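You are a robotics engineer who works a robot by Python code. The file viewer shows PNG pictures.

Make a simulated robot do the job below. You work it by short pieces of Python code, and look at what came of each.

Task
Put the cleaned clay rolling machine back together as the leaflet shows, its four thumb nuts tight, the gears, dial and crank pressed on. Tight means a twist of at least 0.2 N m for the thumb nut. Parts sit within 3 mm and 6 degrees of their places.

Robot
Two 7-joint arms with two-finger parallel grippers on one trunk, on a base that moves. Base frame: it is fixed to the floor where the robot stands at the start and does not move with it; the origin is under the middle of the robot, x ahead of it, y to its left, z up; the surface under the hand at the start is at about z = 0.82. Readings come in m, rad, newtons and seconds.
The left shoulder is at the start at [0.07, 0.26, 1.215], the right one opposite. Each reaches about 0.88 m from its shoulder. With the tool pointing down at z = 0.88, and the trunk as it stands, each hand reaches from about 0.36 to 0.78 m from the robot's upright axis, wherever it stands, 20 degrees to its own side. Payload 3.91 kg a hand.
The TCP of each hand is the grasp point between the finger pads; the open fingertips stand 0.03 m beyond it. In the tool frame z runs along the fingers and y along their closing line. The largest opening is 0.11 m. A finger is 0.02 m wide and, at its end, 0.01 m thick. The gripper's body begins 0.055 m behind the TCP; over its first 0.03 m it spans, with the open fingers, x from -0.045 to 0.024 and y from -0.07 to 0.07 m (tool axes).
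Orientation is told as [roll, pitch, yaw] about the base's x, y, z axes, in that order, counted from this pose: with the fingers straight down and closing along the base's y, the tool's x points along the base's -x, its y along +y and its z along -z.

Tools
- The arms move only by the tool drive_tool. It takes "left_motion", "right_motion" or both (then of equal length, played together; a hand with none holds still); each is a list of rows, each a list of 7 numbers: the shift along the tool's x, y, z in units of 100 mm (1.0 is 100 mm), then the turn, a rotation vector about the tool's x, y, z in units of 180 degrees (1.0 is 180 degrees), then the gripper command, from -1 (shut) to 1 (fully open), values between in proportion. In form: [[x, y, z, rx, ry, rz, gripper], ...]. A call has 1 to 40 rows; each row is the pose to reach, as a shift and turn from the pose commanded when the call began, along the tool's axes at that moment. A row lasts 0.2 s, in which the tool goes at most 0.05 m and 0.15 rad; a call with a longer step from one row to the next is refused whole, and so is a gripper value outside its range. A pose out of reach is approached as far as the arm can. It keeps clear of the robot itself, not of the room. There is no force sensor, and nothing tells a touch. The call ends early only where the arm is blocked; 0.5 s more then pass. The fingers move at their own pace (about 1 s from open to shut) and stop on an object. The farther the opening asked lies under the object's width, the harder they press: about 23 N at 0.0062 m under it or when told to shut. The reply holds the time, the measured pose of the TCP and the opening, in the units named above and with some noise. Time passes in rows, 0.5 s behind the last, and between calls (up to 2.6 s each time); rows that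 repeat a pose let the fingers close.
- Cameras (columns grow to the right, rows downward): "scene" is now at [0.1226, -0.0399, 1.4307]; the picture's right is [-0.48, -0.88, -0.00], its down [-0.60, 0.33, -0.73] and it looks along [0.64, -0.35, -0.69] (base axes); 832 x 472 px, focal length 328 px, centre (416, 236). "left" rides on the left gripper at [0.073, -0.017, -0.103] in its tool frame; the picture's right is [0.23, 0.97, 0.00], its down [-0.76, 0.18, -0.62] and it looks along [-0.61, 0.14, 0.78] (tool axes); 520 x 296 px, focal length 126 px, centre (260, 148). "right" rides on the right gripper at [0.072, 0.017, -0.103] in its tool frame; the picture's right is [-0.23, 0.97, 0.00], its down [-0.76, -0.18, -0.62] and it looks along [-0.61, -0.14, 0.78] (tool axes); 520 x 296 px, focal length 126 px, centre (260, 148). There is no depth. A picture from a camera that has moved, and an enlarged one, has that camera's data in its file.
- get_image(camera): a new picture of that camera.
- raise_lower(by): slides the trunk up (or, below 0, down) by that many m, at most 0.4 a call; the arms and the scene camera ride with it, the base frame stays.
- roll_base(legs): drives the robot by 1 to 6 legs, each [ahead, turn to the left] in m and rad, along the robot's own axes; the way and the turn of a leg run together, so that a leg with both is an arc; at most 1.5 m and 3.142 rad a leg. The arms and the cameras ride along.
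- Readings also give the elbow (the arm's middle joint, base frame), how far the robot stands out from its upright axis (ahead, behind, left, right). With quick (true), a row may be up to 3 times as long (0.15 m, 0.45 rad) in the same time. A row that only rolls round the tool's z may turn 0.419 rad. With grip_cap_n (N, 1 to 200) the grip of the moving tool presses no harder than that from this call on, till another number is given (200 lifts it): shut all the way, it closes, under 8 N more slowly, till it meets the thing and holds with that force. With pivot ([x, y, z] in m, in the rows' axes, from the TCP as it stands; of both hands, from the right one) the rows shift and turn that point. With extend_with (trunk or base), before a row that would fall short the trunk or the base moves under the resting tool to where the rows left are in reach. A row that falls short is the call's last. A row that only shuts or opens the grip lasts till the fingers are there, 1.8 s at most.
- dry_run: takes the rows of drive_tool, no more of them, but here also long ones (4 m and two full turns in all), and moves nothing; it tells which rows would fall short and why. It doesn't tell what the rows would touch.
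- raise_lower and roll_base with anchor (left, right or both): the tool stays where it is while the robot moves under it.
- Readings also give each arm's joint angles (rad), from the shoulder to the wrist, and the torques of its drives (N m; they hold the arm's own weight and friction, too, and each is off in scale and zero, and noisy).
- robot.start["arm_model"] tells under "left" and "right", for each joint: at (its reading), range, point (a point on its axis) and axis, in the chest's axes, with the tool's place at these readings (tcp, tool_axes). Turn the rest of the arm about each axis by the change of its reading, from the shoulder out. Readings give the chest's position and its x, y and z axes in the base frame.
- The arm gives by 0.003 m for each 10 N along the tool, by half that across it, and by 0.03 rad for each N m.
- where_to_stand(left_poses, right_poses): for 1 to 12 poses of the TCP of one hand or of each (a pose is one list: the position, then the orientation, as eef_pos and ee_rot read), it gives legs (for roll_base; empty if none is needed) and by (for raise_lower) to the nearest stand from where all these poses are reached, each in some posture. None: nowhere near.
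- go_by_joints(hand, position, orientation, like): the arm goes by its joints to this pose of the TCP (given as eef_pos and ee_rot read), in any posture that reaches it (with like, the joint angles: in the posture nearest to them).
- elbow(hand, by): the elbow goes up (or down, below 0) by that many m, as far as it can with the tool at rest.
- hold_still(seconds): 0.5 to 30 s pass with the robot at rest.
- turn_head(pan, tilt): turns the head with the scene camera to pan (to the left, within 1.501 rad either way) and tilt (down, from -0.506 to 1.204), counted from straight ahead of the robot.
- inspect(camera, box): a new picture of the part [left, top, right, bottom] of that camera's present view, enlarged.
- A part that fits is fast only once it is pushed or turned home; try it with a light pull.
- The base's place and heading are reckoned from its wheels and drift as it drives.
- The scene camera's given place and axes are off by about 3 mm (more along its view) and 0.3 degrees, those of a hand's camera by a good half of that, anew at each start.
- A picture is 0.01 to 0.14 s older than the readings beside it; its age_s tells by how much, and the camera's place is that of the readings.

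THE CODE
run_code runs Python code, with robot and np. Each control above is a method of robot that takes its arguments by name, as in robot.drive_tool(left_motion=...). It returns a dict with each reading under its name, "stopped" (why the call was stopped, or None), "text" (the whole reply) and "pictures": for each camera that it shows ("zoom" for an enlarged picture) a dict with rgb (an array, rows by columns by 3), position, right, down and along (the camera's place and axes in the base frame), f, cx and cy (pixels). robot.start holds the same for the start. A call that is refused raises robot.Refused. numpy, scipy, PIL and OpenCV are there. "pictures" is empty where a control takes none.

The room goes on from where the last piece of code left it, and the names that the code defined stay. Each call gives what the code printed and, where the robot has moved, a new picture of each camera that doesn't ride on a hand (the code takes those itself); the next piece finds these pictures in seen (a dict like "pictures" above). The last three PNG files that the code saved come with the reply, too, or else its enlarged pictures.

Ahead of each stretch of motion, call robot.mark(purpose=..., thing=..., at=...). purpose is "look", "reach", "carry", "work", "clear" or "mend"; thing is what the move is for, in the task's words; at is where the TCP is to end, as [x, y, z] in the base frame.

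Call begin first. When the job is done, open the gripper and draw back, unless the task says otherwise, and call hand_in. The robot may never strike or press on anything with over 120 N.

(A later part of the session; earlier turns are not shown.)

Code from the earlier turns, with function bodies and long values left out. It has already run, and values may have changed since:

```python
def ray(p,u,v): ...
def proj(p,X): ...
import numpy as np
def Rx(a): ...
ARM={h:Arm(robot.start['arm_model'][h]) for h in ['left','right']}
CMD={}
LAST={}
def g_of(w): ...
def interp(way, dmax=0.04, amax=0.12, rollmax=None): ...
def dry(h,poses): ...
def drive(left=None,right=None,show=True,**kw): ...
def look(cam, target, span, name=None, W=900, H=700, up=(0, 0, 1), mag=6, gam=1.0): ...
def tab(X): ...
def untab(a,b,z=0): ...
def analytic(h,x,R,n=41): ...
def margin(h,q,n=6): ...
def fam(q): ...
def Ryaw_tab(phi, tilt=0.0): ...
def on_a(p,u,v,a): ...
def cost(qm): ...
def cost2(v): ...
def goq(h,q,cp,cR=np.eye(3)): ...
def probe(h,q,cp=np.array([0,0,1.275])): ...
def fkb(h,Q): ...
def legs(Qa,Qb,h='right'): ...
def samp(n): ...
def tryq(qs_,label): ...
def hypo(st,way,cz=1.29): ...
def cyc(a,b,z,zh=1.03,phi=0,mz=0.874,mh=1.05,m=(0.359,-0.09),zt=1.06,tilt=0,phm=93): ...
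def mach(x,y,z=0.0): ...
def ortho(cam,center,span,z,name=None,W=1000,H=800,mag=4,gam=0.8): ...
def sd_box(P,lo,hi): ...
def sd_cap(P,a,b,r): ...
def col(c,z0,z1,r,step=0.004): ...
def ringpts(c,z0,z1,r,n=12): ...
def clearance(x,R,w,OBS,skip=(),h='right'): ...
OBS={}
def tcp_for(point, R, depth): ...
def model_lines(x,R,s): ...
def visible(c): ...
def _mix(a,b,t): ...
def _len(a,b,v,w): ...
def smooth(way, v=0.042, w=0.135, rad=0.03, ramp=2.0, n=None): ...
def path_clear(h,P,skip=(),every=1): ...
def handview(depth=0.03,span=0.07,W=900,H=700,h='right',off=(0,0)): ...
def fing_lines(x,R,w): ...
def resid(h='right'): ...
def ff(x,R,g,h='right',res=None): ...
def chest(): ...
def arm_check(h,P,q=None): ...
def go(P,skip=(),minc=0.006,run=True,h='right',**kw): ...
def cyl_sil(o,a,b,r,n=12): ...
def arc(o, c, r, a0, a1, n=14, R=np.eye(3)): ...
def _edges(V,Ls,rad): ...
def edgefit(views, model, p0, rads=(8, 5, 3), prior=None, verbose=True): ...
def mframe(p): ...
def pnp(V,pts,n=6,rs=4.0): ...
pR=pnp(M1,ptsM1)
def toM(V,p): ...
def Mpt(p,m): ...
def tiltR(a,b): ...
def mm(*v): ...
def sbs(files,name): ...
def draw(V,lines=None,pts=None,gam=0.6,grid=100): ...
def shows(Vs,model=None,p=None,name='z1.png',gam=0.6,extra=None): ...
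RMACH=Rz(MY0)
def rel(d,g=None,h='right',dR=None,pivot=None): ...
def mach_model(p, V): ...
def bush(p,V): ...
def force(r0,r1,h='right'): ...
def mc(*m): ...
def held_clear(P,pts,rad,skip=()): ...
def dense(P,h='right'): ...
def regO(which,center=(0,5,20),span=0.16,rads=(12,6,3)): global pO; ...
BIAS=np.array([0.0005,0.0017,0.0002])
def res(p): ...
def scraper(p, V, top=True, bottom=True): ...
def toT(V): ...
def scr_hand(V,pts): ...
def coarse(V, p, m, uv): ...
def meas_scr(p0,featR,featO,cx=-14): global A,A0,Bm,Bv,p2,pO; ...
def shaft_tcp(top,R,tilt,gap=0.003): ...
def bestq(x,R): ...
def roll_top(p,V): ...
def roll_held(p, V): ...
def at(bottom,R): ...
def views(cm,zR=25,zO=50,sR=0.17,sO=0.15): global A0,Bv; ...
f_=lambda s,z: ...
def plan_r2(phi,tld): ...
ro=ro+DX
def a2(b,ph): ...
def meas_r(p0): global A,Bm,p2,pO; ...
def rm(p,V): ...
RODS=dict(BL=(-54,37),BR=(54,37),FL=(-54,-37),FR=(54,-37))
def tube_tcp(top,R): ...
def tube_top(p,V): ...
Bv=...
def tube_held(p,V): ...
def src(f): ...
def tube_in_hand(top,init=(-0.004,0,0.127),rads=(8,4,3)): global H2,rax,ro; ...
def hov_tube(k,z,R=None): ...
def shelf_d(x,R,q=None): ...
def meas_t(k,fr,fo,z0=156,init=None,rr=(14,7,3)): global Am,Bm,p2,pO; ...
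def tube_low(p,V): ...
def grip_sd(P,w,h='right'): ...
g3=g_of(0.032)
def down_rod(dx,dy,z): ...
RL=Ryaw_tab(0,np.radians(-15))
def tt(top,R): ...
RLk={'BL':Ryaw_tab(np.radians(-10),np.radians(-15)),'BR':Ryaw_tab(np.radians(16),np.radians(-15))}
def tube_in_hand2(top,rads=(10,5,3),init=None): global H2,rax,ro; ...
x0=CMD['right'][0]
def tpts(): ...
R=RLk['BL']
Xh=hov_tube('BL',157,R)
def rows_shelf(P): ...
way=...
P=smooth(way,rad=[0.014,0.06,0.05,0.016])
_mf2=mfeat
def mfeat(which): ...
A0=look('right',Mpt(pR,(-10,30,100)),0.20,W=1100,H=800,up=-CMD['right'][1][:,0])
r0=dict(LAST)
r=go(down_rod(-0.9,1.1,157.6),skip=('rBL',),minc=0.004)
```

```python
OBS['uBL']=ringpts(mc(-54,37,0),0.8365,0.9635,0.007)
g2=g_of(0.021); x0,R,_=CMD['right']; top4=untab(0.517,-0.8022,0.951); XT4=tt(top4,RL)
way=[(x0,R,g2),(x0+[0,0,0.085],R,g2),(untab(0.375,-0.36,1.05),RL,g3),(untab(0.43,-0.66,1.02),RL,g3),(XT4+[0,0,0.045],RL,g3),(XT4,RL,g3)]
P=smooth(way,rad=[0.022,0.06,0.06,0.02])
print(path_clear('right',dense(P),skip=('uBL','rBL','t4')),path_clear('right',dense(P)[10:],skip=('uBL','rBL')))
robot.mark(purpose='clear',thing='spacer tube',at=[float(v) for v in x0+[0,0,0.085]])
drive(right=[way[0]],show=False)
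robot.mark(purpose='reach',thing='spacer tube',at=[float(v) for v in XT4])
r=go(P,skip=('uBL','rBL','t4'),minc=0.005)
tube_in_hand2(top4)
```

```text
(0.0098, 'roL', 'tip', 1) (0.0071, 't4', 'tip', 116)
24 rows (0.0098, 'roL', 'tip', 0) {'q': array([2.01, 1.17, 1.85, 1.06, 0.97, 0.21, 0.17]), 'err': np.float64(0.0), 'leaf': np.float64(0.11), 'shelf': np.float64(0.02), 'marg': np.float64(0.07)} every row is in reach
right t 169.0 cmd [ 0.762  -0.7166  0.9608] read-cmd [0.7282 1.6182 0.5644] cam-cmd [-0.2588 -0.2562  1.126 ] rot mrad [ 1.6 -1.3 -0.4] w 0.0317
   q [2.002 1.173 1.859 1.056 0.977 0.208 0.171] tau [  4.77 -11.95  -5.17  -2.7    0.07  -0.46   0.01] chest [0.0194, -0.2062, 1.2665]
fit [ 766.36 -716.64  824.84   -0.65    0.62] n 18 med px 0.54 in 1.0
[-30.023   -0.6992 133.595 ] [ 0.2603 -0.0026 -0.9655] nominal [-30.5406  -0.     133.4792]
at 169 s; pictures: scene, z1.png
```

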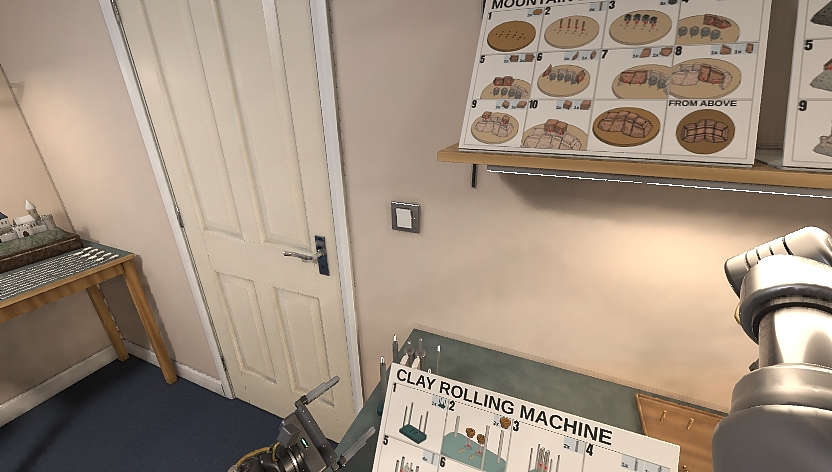

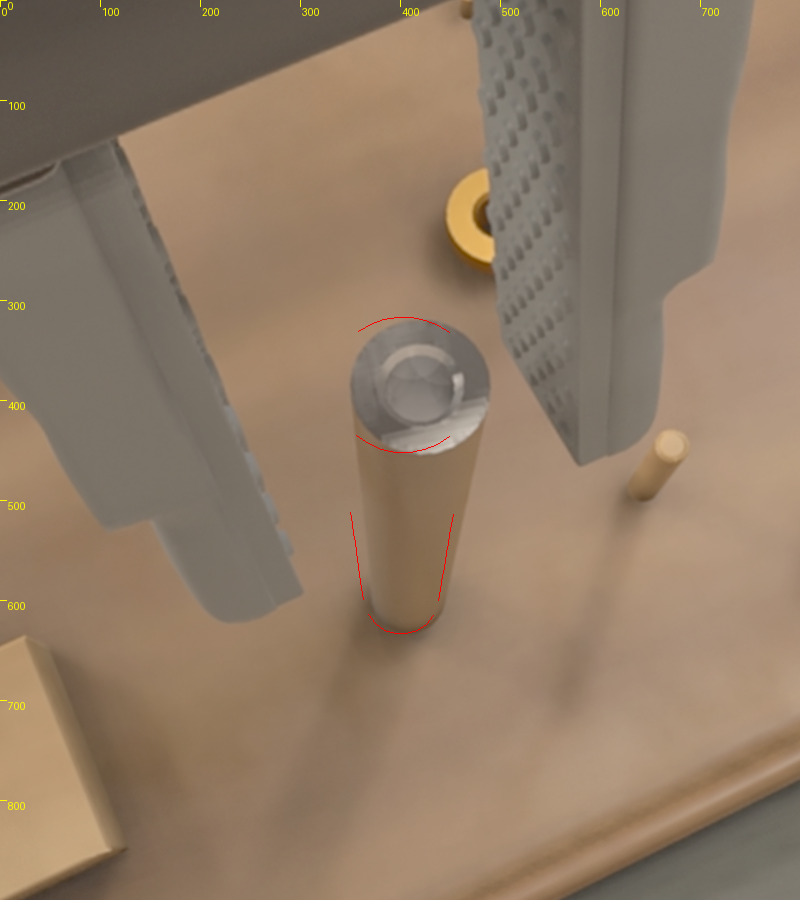

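```python
tube_in_hand2(top4,rads=(22,10,4))
O5=ortho('right',untab(0.42,-0.90,0.85),0.30,0.8505,'z2.png',W=1100,H=1000)
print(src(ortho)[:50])
```

```text
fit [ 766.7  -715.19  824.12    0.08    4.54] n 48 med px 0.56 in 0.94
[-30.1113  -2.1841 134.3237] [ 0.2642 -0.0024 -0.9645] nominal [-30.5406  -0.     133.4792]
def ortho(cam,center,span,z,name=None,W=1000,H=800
at 169 s; pictures: z1.png, z2.png
```

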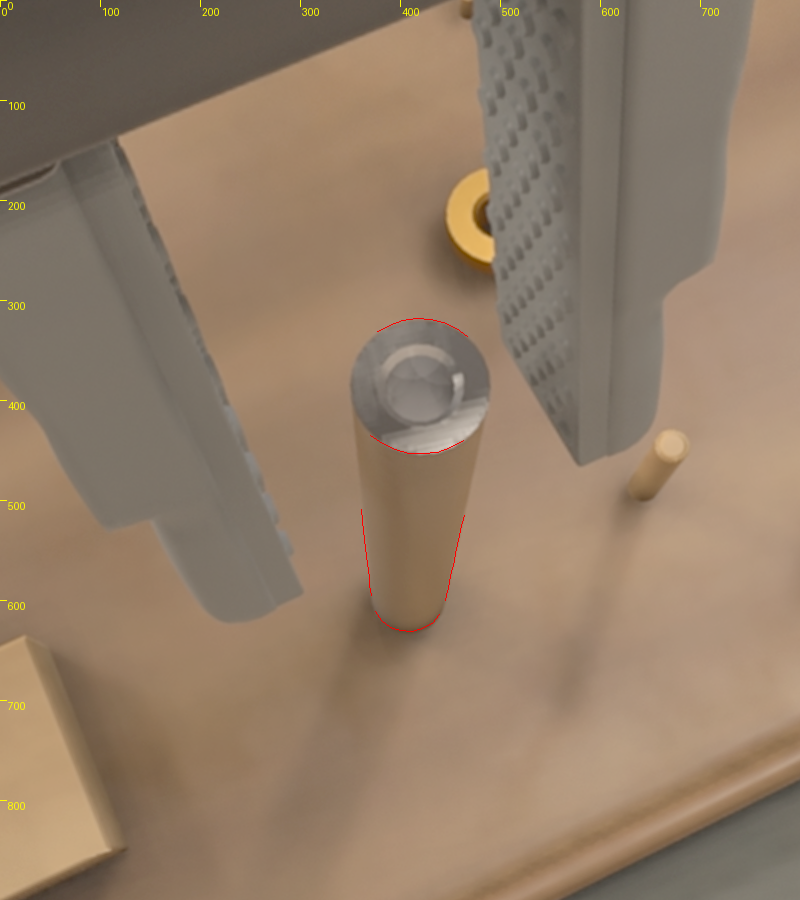

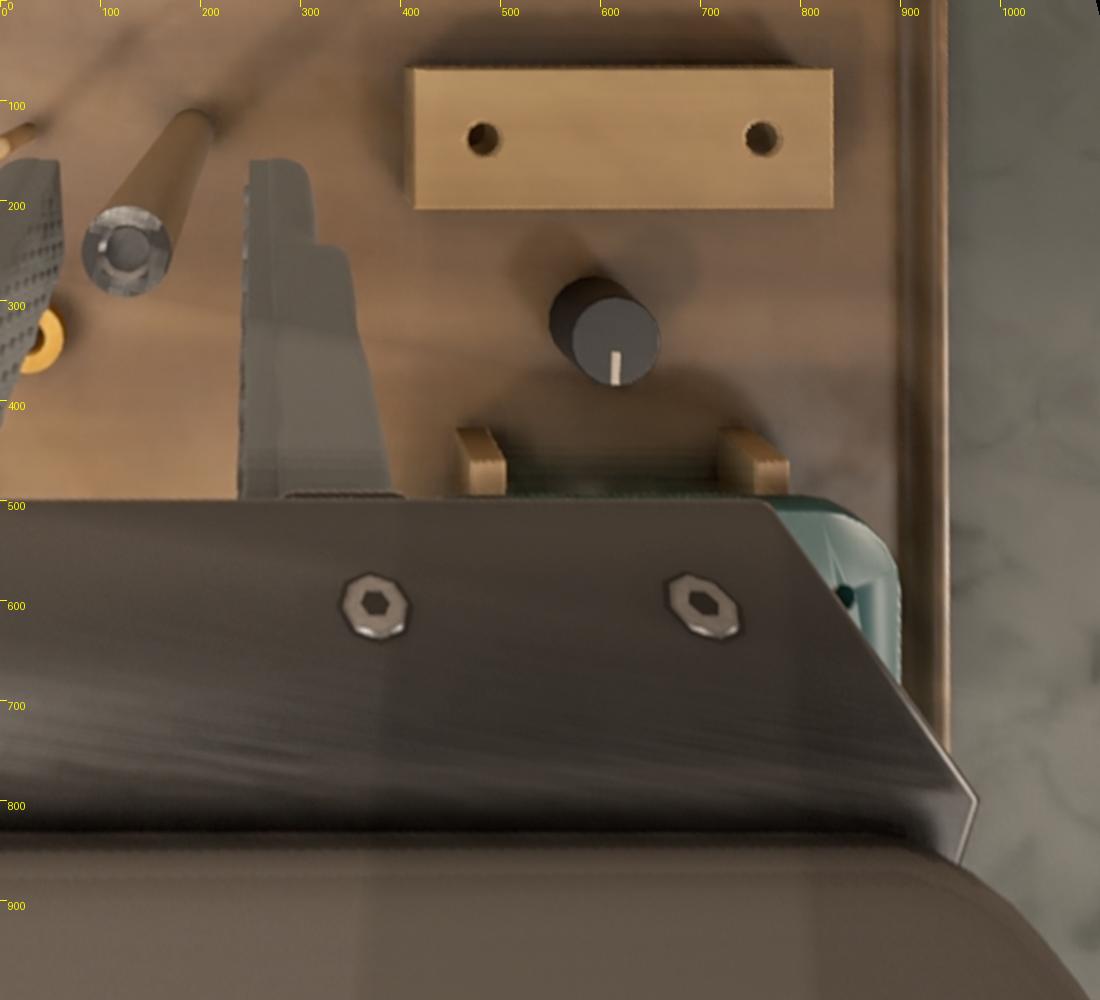

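```python
DIALV=look('right',untab(0.463,-0.922,0.84),0.06,W=700,H=700)
x0=CMD['right'][0]-RL[:,1]*0.002
drive(right=[(x0,RL,g_of(0.026)),(x0,RL,-1)],show=False); print(LAST['right_gripper_width'])
tube_in_hand2(top4-RL[:,1]*0.002,rads=(16,8,4))
OBS.pop('t4')
R=RLk['BR']; Xh=hov_tube('BR',157,R)+RMACH@mm(-0.3,1.0,0)
way=[CMD['right'],(x0+[0,0,0.057],RL,-1),(untab(0.375,-0.56,1.035),RL,-1),(untab(0.372,-0.26,1.148),R,-1),(Xh+[0,0,0.016],R,-1),(Xh,R,-1)]
P=smooth(way,rad=[0.014,0.06,0.05,0.012])
hc=held_clear(dense(P),tpts(),0.007,skip=('rBR',)); print(hc)
if hc[0]>0.006 and abs(ro[1])<0.001 and LAST['right_gripper_width']>0.012:
    robot.mark(purpose='carry',thing='spacer tube',at=[float(v) for v in hov_tube('BR',0,R)])
    r=go(P)
    views(RODS['BR'],zR=120,zO=150,sR=0.18,sO=0.16)
    A0=look('right',Mpt(pR,(10,25,100)),0.20,W=1100,H=900,up=-CMD['right'][1][:,0]); shows([A0,Bv],name='z2.png')
```

```text
0.0127
fit [ 767.91 -713.47  823.81   -1.28    2.42] n 45 med px 0.33 in 1.0
[-30.3199  -0.2453 133.9301] [ 0.2619 -0.0014 -0.9651] nominal [-30.5406  -0.     133.4792]
(0.0308, 'roR', 107)
21 rows (0.0209, 'wall', 'cam', 0) {'q': array([ 2.03, -0.32,  1.95,  1.59,  1.11,  0.28,  0.93]), 'err': np.float64(0.0), 'leaf': np.float64(0.13), 'shelf': np.float64(0.018), 'marg': np.float64(0.08)} every row is in reach
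right t 174.3 cmd [ 0.726  -0.058   1.1308] read-cmd [0.8847 2.7438 1.0476] cam-cmd [0.714  1.4228 1.1091] rot mrad [ 1.3 -0.6 -1.7] w 0.0127
   q [ 2.046 -0.319  1.972  1.588  1.093  0.295  0.927] tau [23.04 -0.62 -7.76 -2.26 -0.3  -0.31 -0.02] chest [0.0201, -0.2066, 1.2646]
at 174 s; pictures: scene, z1.png, z2.png
```

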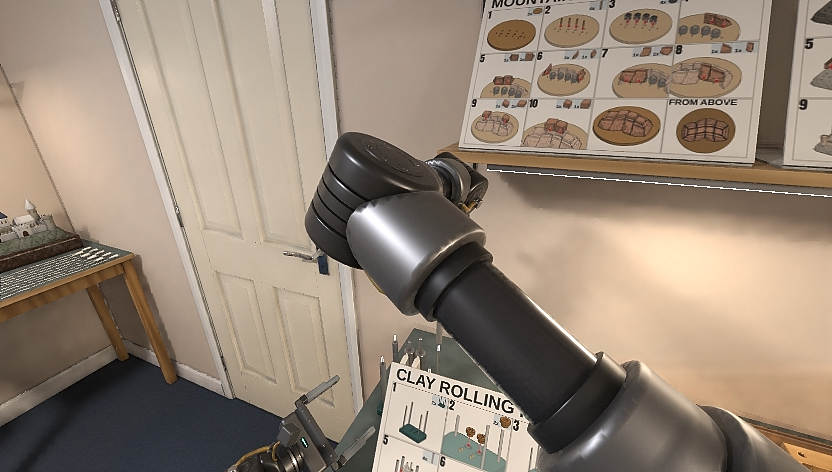

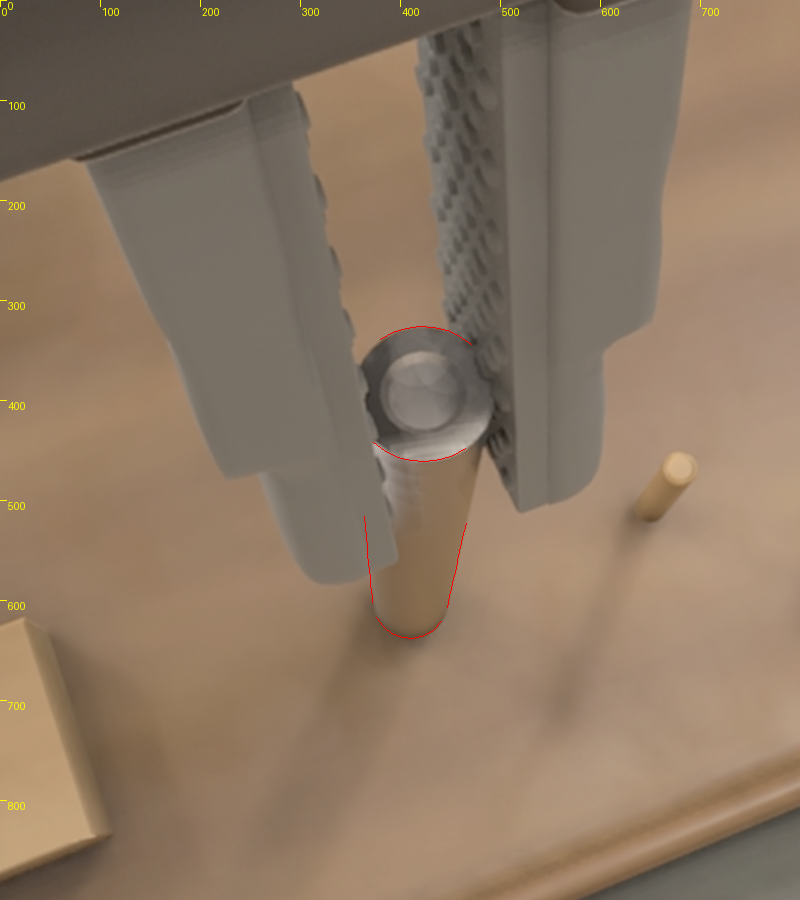

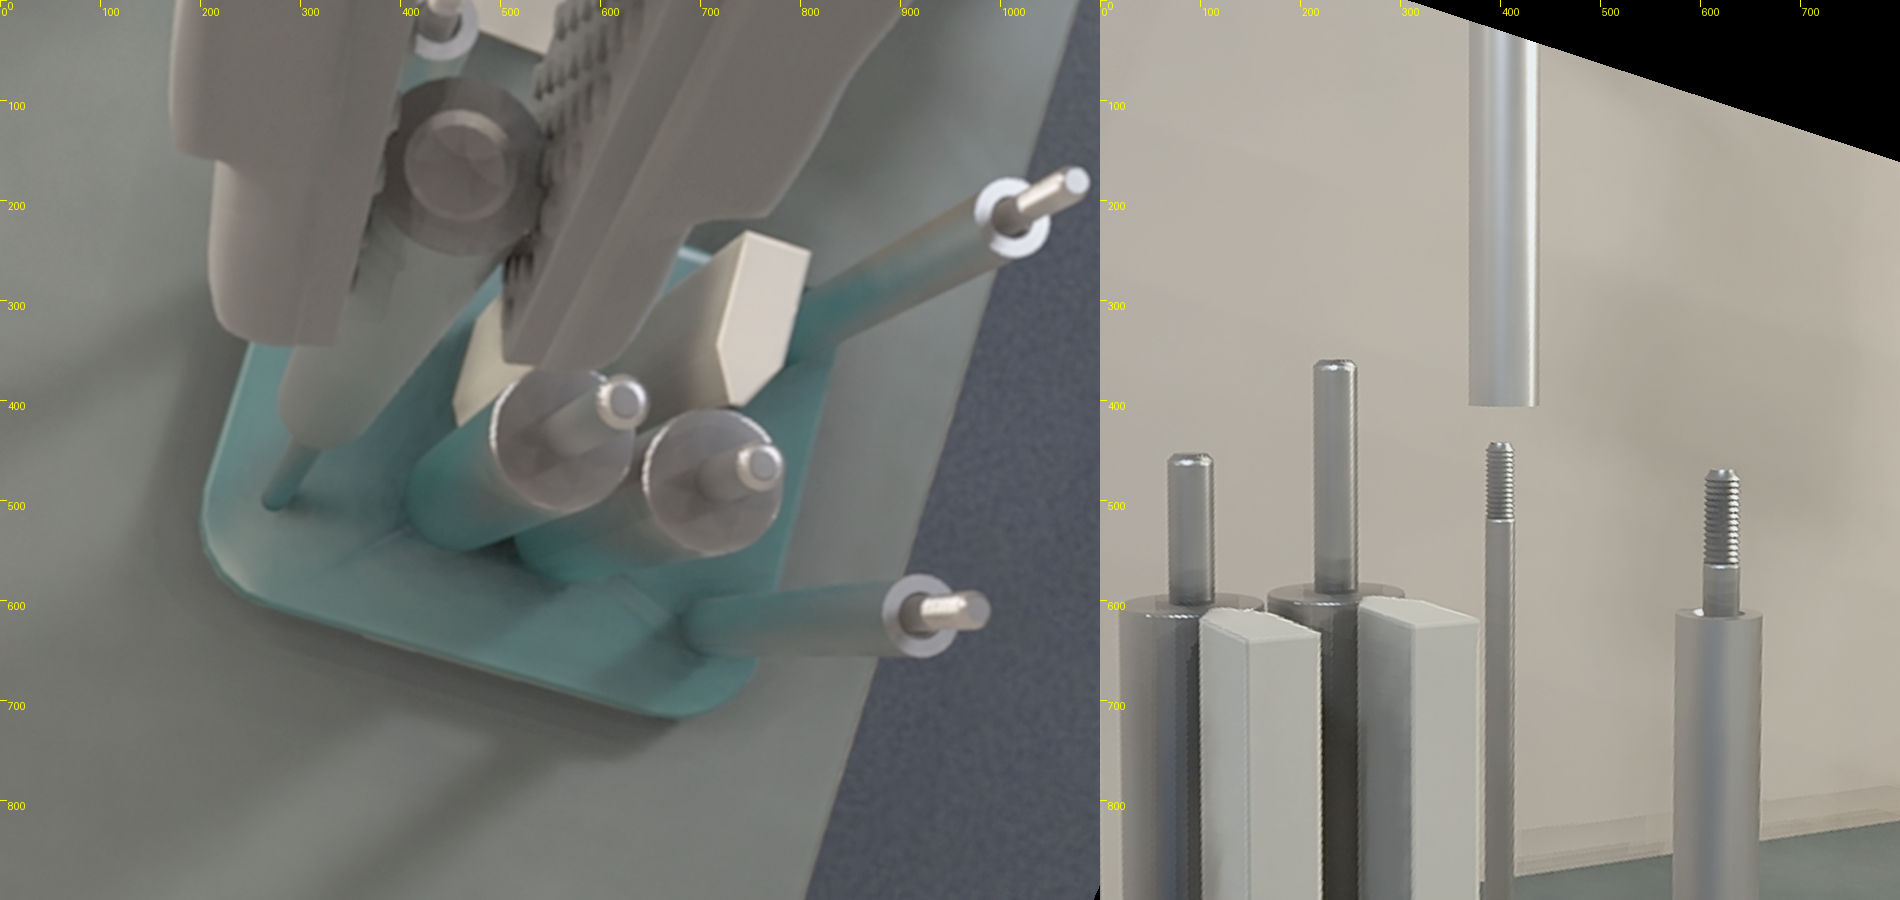

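```python
_mf3=mfeat
def mfeat(which):
    base=_mf3([w for w in which if w[0] not in 'k'])
    def model(p,V):
        c,R=mframe(p); Ls=base(p,V); o=V['position']
        for w in which:
            if w[0]=='k': Ls.append(arc(o,c+R@mm(*RODS[w[1:3]],127),0.007,-130,130,16,R))
        return Ls
    return model
p2=coarse(A0,pR,(54,37,0),(275,501))
pt=meas_t('BR',['rBR0:70','oL','oR','kBL','kFL'],['rBR70:130','uFR90:120'],init=[55,37,158.5,0,0],rr=(8,4,3))
```

```text
fit [ 3.01 -0.27 -3.5   1.82 -0.9   2.41] n 97 med px 0.79 in 1.0
fit [ 2.75 -0.93 -2.73  1.    2.67  0.38] n 48 med px 0.18 in 1.0
fit [ 54.56  36.38 158.95  -0.78  -0.22] n 61 med px 0.27 in 1.0
at 174 s; pictures: z2.png, z1.png
```

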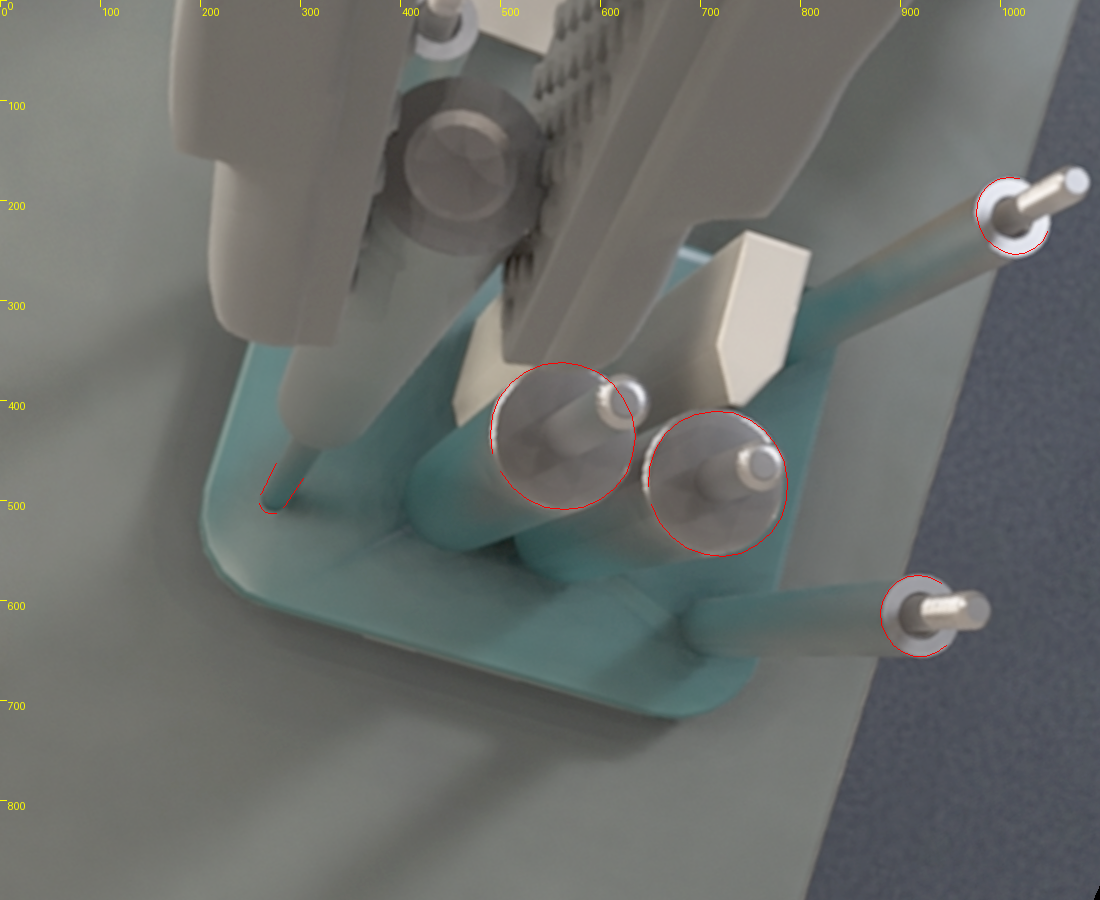

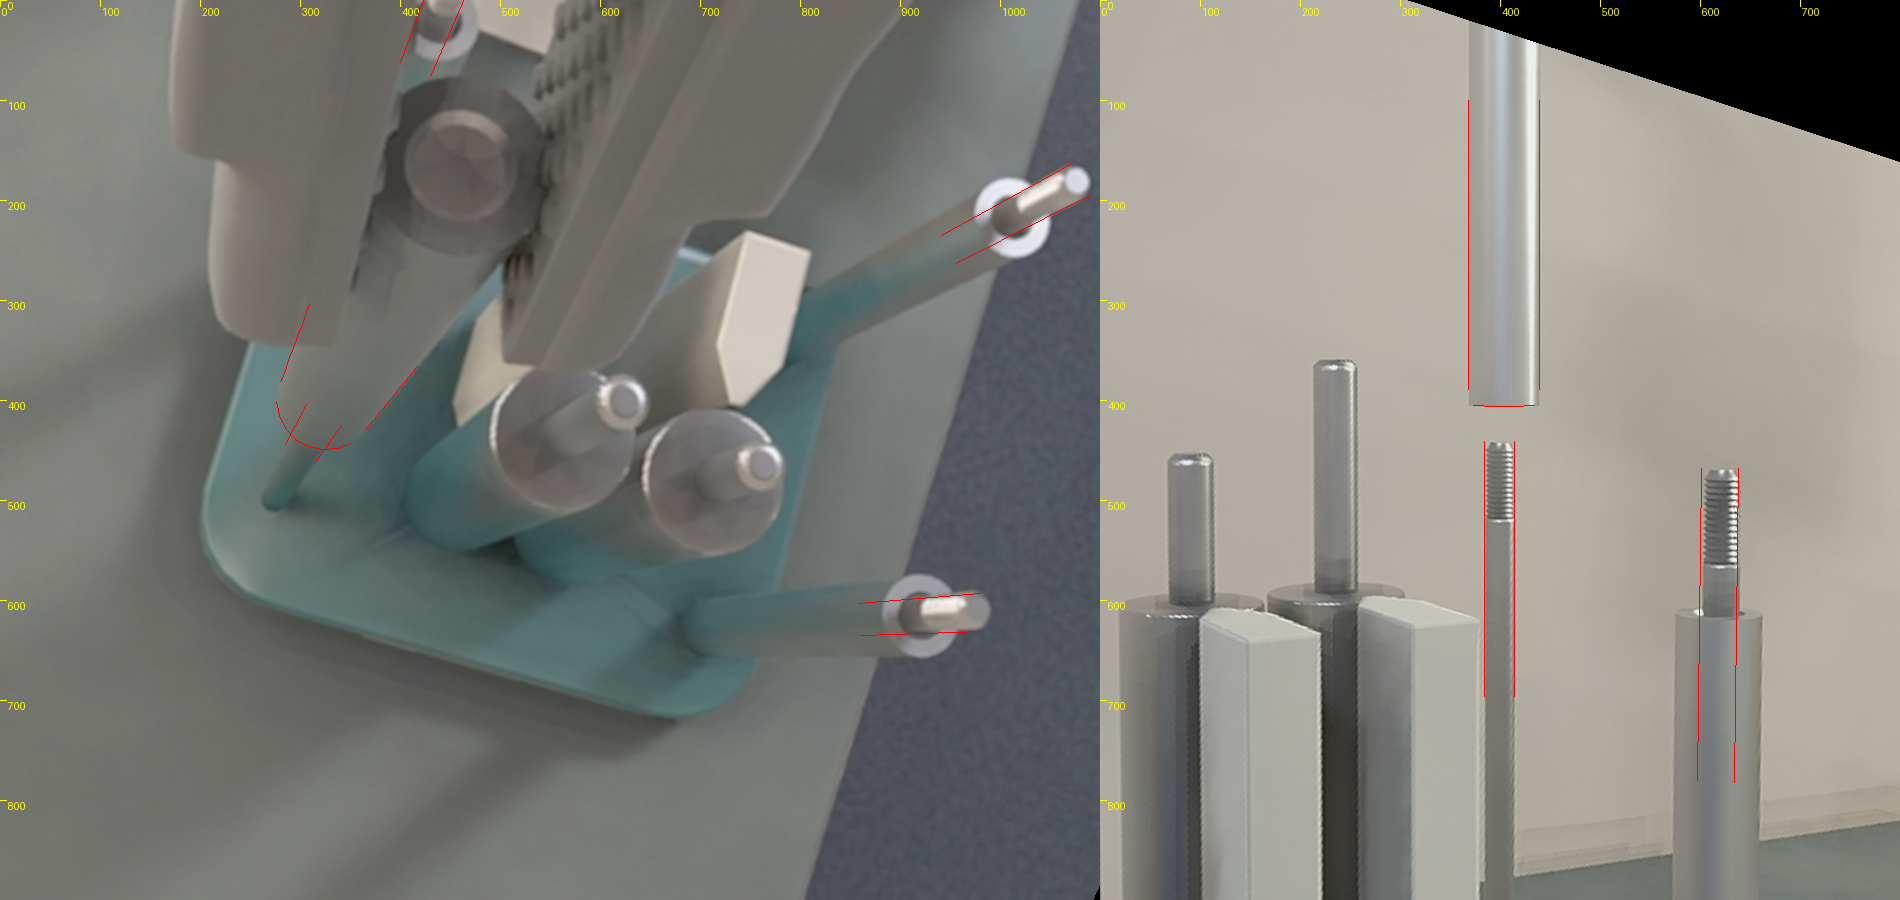

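```python
r0=dict(LAST)
r=go(down_rod(-0.5,0.5,159),skip=('rBR',),minc=0.004); print(force(r0,r))
views(RODS['BR'],zR=100,zO=80,sR=0.16,sO=0.19); shows([A0,Bv])
```

```text
14 rows (0.0145, 'roR', 'finger', 13) {'q': array([ 1.76, -0.3 ,  2.07,  1.57,  0.92,  0.03,  0.96]), 'err': np.float64(0.0), 'leaf': np.float64(0.086), 'shelf': np.float64(0.04), 'marg': np.float64(0.08)} every row is in reach
right t 177.3 cmd [ 0.7266 -0.0576  0.9708] read-cmd [1.0408 2.192  2.8476] cam-cmd [1.9692 2.4807 2.9628] rot mrad [ 0.6 -1.5 -1.4] w 0.0127
   q [ 1.765 -0.305  2.066  1.566  0.918  0.038  0.963] tau [22.14 -0.55 -6.89 -0.74 -0.43 -0.33  0.07] chest [0.0183, -0.2064, 1.2648]
(array([ 0.7,  0.2, -2.2]), array([ 0.1 ,  0.09, -0.07]))
at 177 s; pictures: scene, z1.png
```

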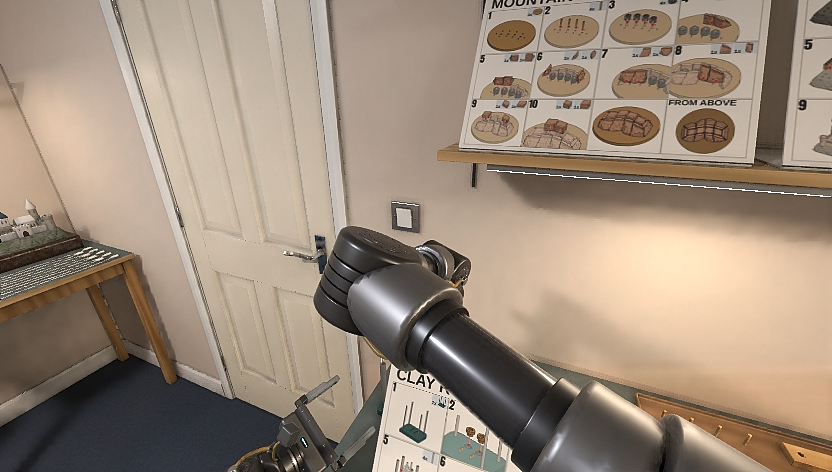

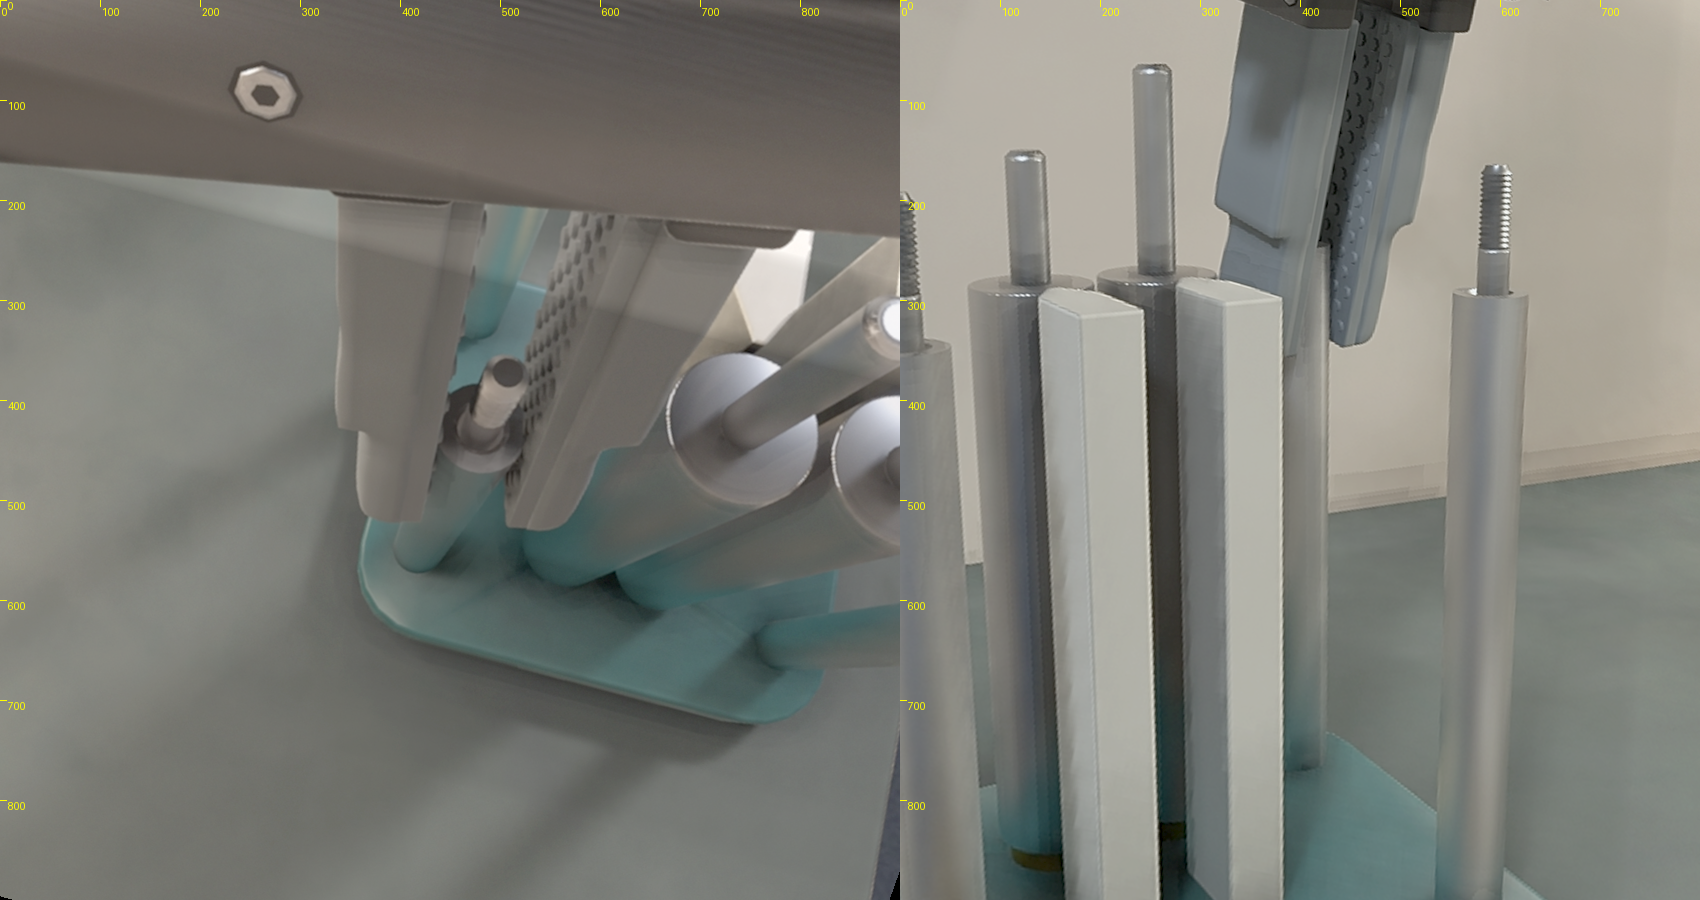

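```python
OBS['uBR']=ringpts(mc(54,37,0),0.8365,0.9635,0.007)
LEAN=np.radians(5)
RPl=Ryaw_tab(np.radians(90),0)@Rx(LEAN)
XPl=untab(0.3577+0.0188,-0.924,0.8505+0.0271)-BIAS
print(BIAS,bestq(XPl,RPl))
RPm=Ryaw_tab(np.radians(93.6),0)@Rx(LEAN)
for z in (137,165,185):
    X=mc(0,18.8,z+27.1); print(z,bestq(X,RPm),shelf_d(X,RPm)[0],clearance(X,RPm,0.1,OBS))
x0,R,_=CMD['right']; gW=g_of(0.108); hovP=XPl+[0,0,0.04]
way=[(x0,R,g2),(x0+[0,0,0.075],R,g2),(untab(0.365,-0.36,1.04),Ryaw_tab(np.radians(35),np.radians(-9)),g3),(untab(0.372,-0.76,0.98),Ryaw_tab(np.radians(80),0)@Rx(LEAN*.8),gW),(hovP,RPl,gW)]
P=smooth(way,rad=[0.022,0.06,0.06])
print(path_clear('right',dense(P),skip=('uBR','rBR')))
go(P,skip=('uBR','rBR'),run=False)
```

```text
[0.0005 0.0017 0.0002] None
137 (np.float64(0.29), array([ 1.82, -0.06,  2.27,  1.07,  1.16,  0.55, -0.12])) 0.074 (0.0194, 'sR', 'tip')
165 (np.float64(0.27), array([ 1.88, -0.06,  2.3 ,  1.09,  1.16,  0.6 , -0.13])) 0.051 (0.0372, 'roR', 'tip')
185 (np.float64(0.25), array([ 1.92, -0.05,  2.32,  1.1 ,  1.16,  0.64, -0.13])) 0.036 (0.0389, 'roR', 'tip')
(0.0085, 'roR', 'tip', 1)
23 rows (0.0085, 'roR', 'tip', 0) {'q': array([ 1.81,  1.53,  1.95,  0.72,  1.15,  0.55, -1.4 ]), 'err': np.float64(0.0), 'leaf': np.float64(0.091), 'shelf': np.float64(0.036), 'marg': np.float64(0.09)} every row is in reach
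NOT RUN
at 177 s; pictures: scene
```

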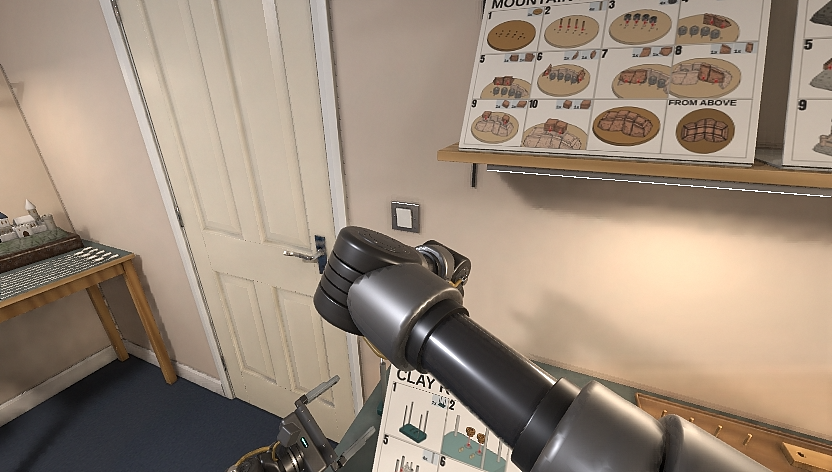

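```python
print(ARM['right'].rng); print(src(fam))
P2=P+[(XPl+[0,0,0.02],RPl,gW),(XPl-[0,0,0.003],RPl,gW)]
go(P2,skip=('uBR','rBR'),run=False)
cp,cR=chest(); Q=analytic('right',cR.T@(XPl-cp),cR.T@RPl,n=31); print([(fam(q),np.round(q,2).tolist(),round(margin('right',q,7),2)) for q in Q][:30])
```

```text
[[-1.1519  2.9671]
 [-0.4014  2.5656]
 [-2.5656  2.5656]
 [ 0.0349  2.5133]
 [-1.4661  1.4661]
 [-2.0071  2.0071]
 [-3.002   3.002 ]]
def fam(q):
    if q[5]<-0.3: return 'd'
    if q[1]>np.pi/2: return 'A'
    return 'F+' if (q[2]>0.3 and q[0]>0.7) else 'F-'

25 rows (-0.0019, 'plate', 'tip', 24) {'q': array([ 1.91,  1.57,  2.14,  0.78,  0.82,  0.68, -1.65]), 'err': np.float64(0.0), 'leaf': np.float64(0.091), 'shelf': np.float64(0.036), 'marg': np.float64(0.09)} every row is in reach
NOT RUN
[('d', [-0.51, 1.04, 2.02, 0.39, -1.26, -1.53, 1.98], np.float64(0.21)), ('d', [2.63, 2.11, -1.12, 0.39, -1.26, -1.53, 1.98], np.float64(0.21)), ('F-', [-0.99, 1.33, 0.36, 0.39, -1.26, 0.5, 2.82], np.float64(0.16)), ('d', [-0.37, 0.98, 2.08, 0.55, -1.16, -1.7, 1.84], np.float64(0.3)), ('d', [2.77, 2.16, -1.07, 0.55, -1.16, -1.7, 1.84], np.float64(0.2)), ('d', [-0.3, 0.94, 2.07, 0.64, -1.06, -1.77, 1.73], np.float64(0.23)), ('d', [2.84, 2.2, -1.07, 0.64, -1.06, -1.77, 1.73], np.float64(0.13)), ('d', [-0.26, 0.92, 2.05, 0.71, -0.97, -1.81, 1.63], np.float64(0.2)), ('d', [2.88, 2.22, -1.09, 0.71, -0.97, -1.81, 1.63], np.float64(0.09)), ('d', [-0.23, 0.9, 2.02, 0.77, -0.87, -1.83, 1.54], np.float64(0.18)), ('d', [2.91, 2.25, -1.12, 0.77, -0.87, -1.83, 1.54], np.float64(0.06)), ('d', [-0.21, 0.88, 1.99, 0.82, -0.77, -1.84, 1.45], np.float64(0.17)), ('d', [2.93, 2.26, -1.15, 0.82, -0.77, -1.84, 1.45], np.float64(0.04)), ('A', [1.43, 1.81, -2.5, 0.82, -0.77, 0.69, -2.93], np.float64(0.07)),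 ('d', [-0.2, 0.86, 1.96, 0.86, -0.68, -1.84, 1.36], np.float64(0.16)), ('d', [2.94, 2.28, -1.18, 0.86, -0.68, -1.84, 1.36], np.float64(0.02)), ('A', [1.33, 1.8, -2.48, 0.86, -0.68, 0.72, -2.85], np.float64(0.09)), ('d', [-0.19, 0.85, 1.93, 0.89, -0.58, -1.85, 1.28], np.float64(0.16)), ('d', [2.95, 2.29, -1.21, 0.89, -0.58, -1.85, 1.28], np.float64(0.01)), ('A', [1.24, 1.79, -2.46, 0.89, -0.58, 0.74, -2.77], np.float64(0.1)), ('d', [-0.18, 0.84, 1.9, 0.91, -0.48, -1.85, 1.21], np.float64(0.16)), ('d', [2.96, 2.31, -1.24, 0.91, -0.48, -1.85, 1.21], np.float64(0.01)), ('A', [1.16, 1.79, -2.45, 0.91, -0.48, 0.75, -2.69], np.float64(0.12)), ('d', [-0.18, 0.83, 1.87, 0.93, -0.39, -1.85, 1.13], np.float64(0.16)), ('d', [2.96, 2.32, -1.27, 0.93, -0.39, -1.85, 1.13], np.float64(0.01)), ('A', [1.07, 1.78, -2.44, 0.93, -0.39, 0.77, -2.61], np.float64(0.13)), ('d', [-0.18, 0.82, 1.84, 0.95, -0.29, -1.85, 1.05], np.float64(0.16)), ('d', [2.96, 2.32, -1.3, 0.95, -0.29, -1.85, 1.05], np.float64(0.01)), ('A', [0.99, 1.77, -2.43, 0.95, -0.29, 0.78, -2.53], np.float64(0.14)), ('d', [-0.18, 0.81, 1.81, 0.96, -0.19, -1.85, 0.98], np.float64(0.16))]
at 177 s; pictures: scene
```

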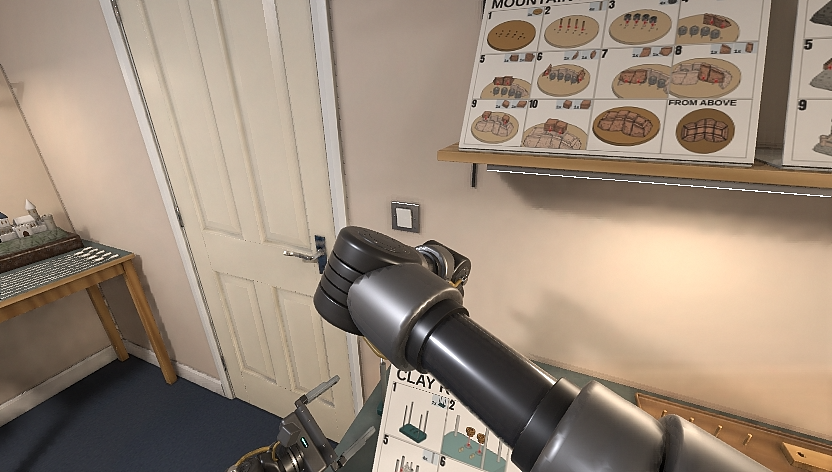

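```python
XPm=mc(0,18.8,185+27.1)
trip=[w_ for w_ in way[1:]]+[(XPl,RPl,gW),(XPl+[0,0,0.05],RPl,-1),(untab(0.372,-0.70,0.98),RPl,-1),(untab(0.355,-0.30,1.05),RPm,-1),(XPm,RPm,-1),(XPm-[0,0,0.05],RPm,-1)]
print(dry('right',trip))
def simq2(P,q=None):
    cp,cR=chest(); q=np.array(LAST['right_joint angles']) if q is None else q; last=CMD['right']; out=[]
    for p_ in P:
        for x,R,g in interp([last,p_],0.02,0.07): q,e=ARM['right'].ik(cR.T@(x-cp),cR.T@R,q,marg=0)
        last=p_; print(np.round(tab(p_[0]),3),np.round(q,2),round(e,4))
    return q
q=simq2(trip)
R9=Ryaw_tab(np.radians(45),0)
for ab in ((0.162,-0.943),(0.265,-0.935),(0.168,-0.744),(0.3227,-0.813),(0.37,-0.94),(0.463,-0.922)):
    t_=[way[1],(untab(0.33,-0.6,1.03),R9,0),(untab(*ab,0.93),R9,0),(untab(*ab,0.857),R9,0),(untab(*ab,0.93),R9,0),(untab(0.33,-0.6,1.03),R9,0),(mc(-54,37,200),Ryaw_tab(np.radians(200),0),0)]
    print(ab,dry('right',t_)[:300]); simq2(t_)
```

```text
every row is in reach
[ 0.375 -0.157  1.046] [ 1.89 -0.32  2.02  1.61  1.    0.14  0.92] 0.0
[ 0.365 -0.36   1.04 ] [ 1.91 -0.03  1.85  2.02  1.19  0.04 -0.07] 0.0
[ 0.372 -0.76   0.98 ] [ 1.8   0.95  1.67  1.53  1.3   0.21 -1.36] 0.0
[ 0.376 -0.926  0.917] [ 1.82  1.53  1.94  0.72  1.15  0.55 -1.4 ] 0.0
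[ 0.376 -0.926  0.877] [ 1.92  1.57  2.12  0.78  0.85  0.67 -1.63] 0.0
[ 0.376 -0.926  0.927] [ 1.78  1.53  1.92  0.7   1.22  0.51 -1.34] 0.0
[ 0.372 -0.7    0.98 ] [ 1.69  0.79  1.68  1.64  1.38  0.16 -1.48] 0.0
[ 0.355 -0.3    1.05 ] [ 1.83 -0.09  1.77  1.72  1.43  0.28 -0.72] 0.0
[ 0.357 -0.103  1.049] [ 1.83 -0.09  2.08  0.99  1.4   0.48  0.03] 0.0
[ 0.357 -0.103  0.999] [ 1.74 -0.09  2.08  0.99  1.33  0.42  0.  ] 0.0
(0.162, -0.943) right hand would fall short: row 7 (row 7: joint 3, 7 at its end (1 is at the shoulder); short by 0.121 m and 0.785 rad; another posture of the arm reaches the last pose; with extend_with the robot looks for a place from which the rows are in reach)
[ 0.375 -0.157  1.046] [ 1.89 -0.32  2.02  1.61  1.    0.14  0.92] 0.0
[ 0.33 -0.6   1.03] [ 1.92  0.48  1.64  2.1   1.21  0.15 -0.86] 0.0
[ 0.162 -0.943  0.93 ] [ 1.93  1.52  1.5   1.57  1.28  0.02 -1.36] 0.0
[ 0.162 -0.943  0.857] [ 2.05  1.6   1.64  1.49  1.03  0.03 -1.36] 0.0
[ 0.162 -0.943  0.93 ] [ 1.92  1.52  1.51  1.57  1.28  0.02 -1.36] 0.0
[ 0.33 -0.6   1.03] [ 1.92  0.48  1.64  2.1   1.21  0.15 -0.86] 0.0
[ 0.372 -0.048  1.037] [ 1.74  0.01  2.18  0.55  1.38  0.61 -1.55] 0.0
(0.265, -0.935) right hand would fall short: row 7 (row 7: joint 3, 7 at its end (1 is at the shoulder); short by 0.121 m and 0.785 rad; another posture of the arm reaches the last pose; with extend_with the robot looks for a place from which the rows are in reach)
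[ 0.375 -0.157  1.046] [ 1.89 -0.32  2.02  1.61  1.    0.14  0.92] 0.0
[ 0.33 -0.6   1.03] [ 1.92  0.48  1.64  2.1   1.21  0.15 -0.86] 0.0
[ 0.265 -0.935  0.93 ] [ 1.94  1.43  1.58  1.33  1.22  0.14 -1.05] 0.0
[ 0.265 -0.935  0.857] [ 2.03  1.53  1.78  1.27  0.92  0.21 -1.12] 0.0
[ 0.265 -0.935  0.93 ] [ 1.93  1.43  1.59  1.33  1.22  0.13 -1.05] 0.0
[ 0.33 -0.6   1.03] [ 1.92  0.48  1.64  2.1   1.22  0.15 -0.86] 0.0
[ 0.372 -0.048  1.037] [ 1.73  0.02  2.18  0.54  1.38  0.6  -1.54] 0.0
(0.168, -0.744) right hand would fall short: row 7 (row 7: joint 3, 7 at its end (1 is at the shoulder); short by 0.121 m and 0.785 rad; another posture of the arm reaches the last pose; with extend_with the robot looks for a place from which the rows are in reach)
[ 0.375 -0.157  1.046] [ 1.89 -0.32  2.02  1.61  1.    0.14  0.92] 0.0
[ 0.33 -0.6   1.03] [ 1.92  0.48  1.64  2.1   1.21  0.15 -0.86] 0.0
[ 0.168 -0.744  0.93 ] [ 1.8   1.1   1.8   2.27  1.17 -0.19 -1.58] 0.0
[ 0.168 -0.744  0.857] [ 1.75  1.21  2.13  2.13  0.9  -0.3  -1.48] 0.0
[ 0.168 -0.744  0.93 ] [ 1.79  1.1   1.8   2.27  1.17 -0.19 -1.58] 0.0
[ 0.33 -0.6   1.03] [ 1.91  0.48  1.64  2.1   1.22  0.15 -0.86] 0.0
[ 0.372 -0.048  1.037] [ 1.73  0.02  2.18  0.54  1.39  0.6  -1.53] 0.0
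(0.3227, -0.813) right hand would fall short: row 7 (row 7: joint 3, 7 at its end (1 is at the shoulder); short by 0.121 m and 0.785 rad; another posture of the arm reaches the last pose; with extend_with the robot looks for a place from which the rows are in reach)
[ 0.375 -0.157  1.046] [ 1.89 -0.32  2.02  1.61  1.    0.14  0.92] 0.0
[ 0.33 -0.6   1.03] [ 1.92  0.48  1.64  2.1   1.21  0.15 -0.86] 0.0
[ 0.323 -0.813  0.93 ] [ 1.82  1.11  1.79  1.61  1.13  0.09 -0.99] 0.0
[ 0.323 -0.813  0.857] [ 1.72  1.2   2.11  1.52  0.9   0.08 -1.  ] 0.0
[ 0.323 -0.813  0.93 ] [ 1.82  1.11  1.79  1.61  1.13  0.09 -0.99] 0.0
[ 0.33 -0.6   1.03] [ 1.92  0.48  1.64  2.1   1.22  0.15 -0.86] 0.0
[ 0.372 -0.048  1.037] [ 1.73  0.02  2.18  0.54  1.38  0.6  -1.54] 0.0
(0.37, -0.94) right hand would fall short: row 7 (row 7: joint 3, 7 at its end (1 is at the shoulder); short by 0.121 m and 0.785 rad; another posture of the arm reaches the last pose; with extend_with the robot looks for a place from which the rows are in reach)
[ 0.375 -0.157  1.046] [ 1.89 -0.32  2.02  1.61  1.    0.14  0.92] 0.0
[ 0.33 -0.6   1.03] [ 1.92  0.48  1.64  2.1   1.21  0.15 -0.86] 0.0
[ 0.37 -0.94  0.93] [ 2.04  1.52  1.61  0.79  1.21  0.37 -0.64] 0.0
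[ 0.37  -0.94   0.857] [ 2.21  1.62  1.83  0.79  0.82  0.56 -0.9 ] 0.0
[ 0.37 -0.94  0.93] [ 2.    1.52  1.64  0.79  1.21  0.36 -0.64] 0.0
[ 0.33 -0.6   1.03] [ 1.9   0.48  1.63  2.1   1.24  0.15 -0.86] 0.0
[ 0.372 -0.048  1.037] [ 1.73  0.02  2.17  0.53  1.39  0.6  -1.52] 0.0
(0.463, -0.922) right hand would fall short: row 7 (row 7: joint 3, 7 at its end (1 is at the shoulder); short by 0.121 m and 0.785 rad; another posture of the arm reaches the last pose; with extend_with the robot looks for a place from which the rows are in reach)
[ 0.375 -0.157  1.046] [ 1.89 -0.32  2.02  1.61  1.    0.14  0.92] 0.0
[ 0.33 -0.6   1.03] [ 1.92  0.48  1.64  2.1   1.21  0.15 -0.86] 0.0
[ 0.463 -0.922  0.93 ] [ 2.3   1.71  2.13  0.25  0.71  1.13 -0.82] 0.0
[ 0.463 -0.922  0.857] [ 2.89  1.82  1.83  0.18  0.    1.15 -1.47] 0.002
[ 0.463 -0.922  0.93 ] [ 2.54  1.8   2.    0.03  0.67  1.28 -0.85] 0.0
[ 0.33 -0.6   1.03] [ 1.73  0.48  1.53  2.09  1.47  0.11 -0.84] 0.0
[ 0.372 -0.048  1.037] [ 1.7   0.05  2.14  0.42  1.45  0.57 -1.44] 0.0
at 177 s; pictures: scene
```

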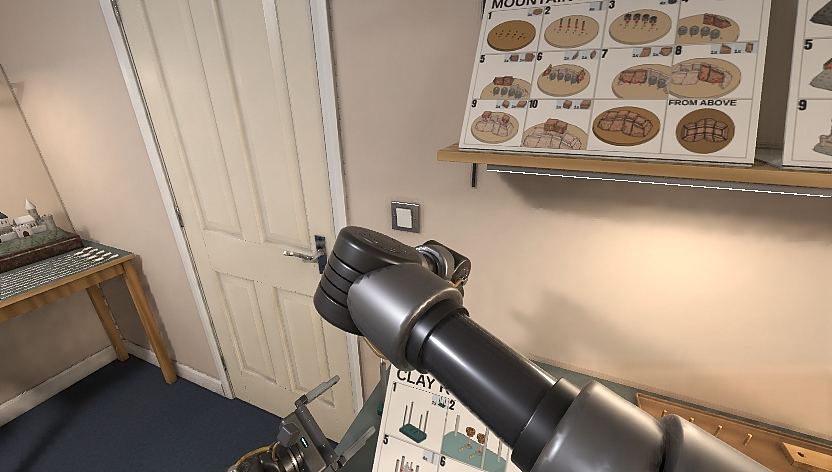

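```python
robot.mark(purpose='clear',thing='spacer tube',at=[float(v) for v in x0+[0,0,0.075]])
drive(right=[way[0]],show=False)
robot.mark(purpose='reach',thing='top plate',at=[float(v) for v in XPl])
r=go(P,skip=('uBR','rBR'))
O6=ortho('right',untab(0.36,-0.915,0.85),0.20,0.8505,'z1.png',W=1100,H=1000)
H3=look('right',untab(0.37,-0.924,0.86),0.16,'z2.png',W=1200,H=900)
```

```text
23 rows (0.0085, 'roR', 'tip', 0) {'q': array([ 1.81,  1.53,  1.95,  0.72,  1.15,  0.55, -1.4 ]), 'err': np.float64(0.0), 'leaf': np.float64(0.091), 'shelf': np.float64(0.036), 'marg': np.float64(0.09)} every row is in reach
right t 183.0 cmd [ 0.6088 -0.8177  0.9174] read-cmd [ 1.3609  2.4468 -0.4   ] cam-cmd [1.6154 2.4935 0.4058] rot mrad [ 1.4  0.7 -3.9] w 0.1068
   q [ 1.915  1.524  1.861  0.74   1.14   0.552 -1.403] tau [ -3.55 -10.48  -3.93  -2.44   0.17  -0.06   0.02] chest [0.0188, -0.207, 1.2646]
at 183 s; pictures: scene, z1.png, z2.png
```

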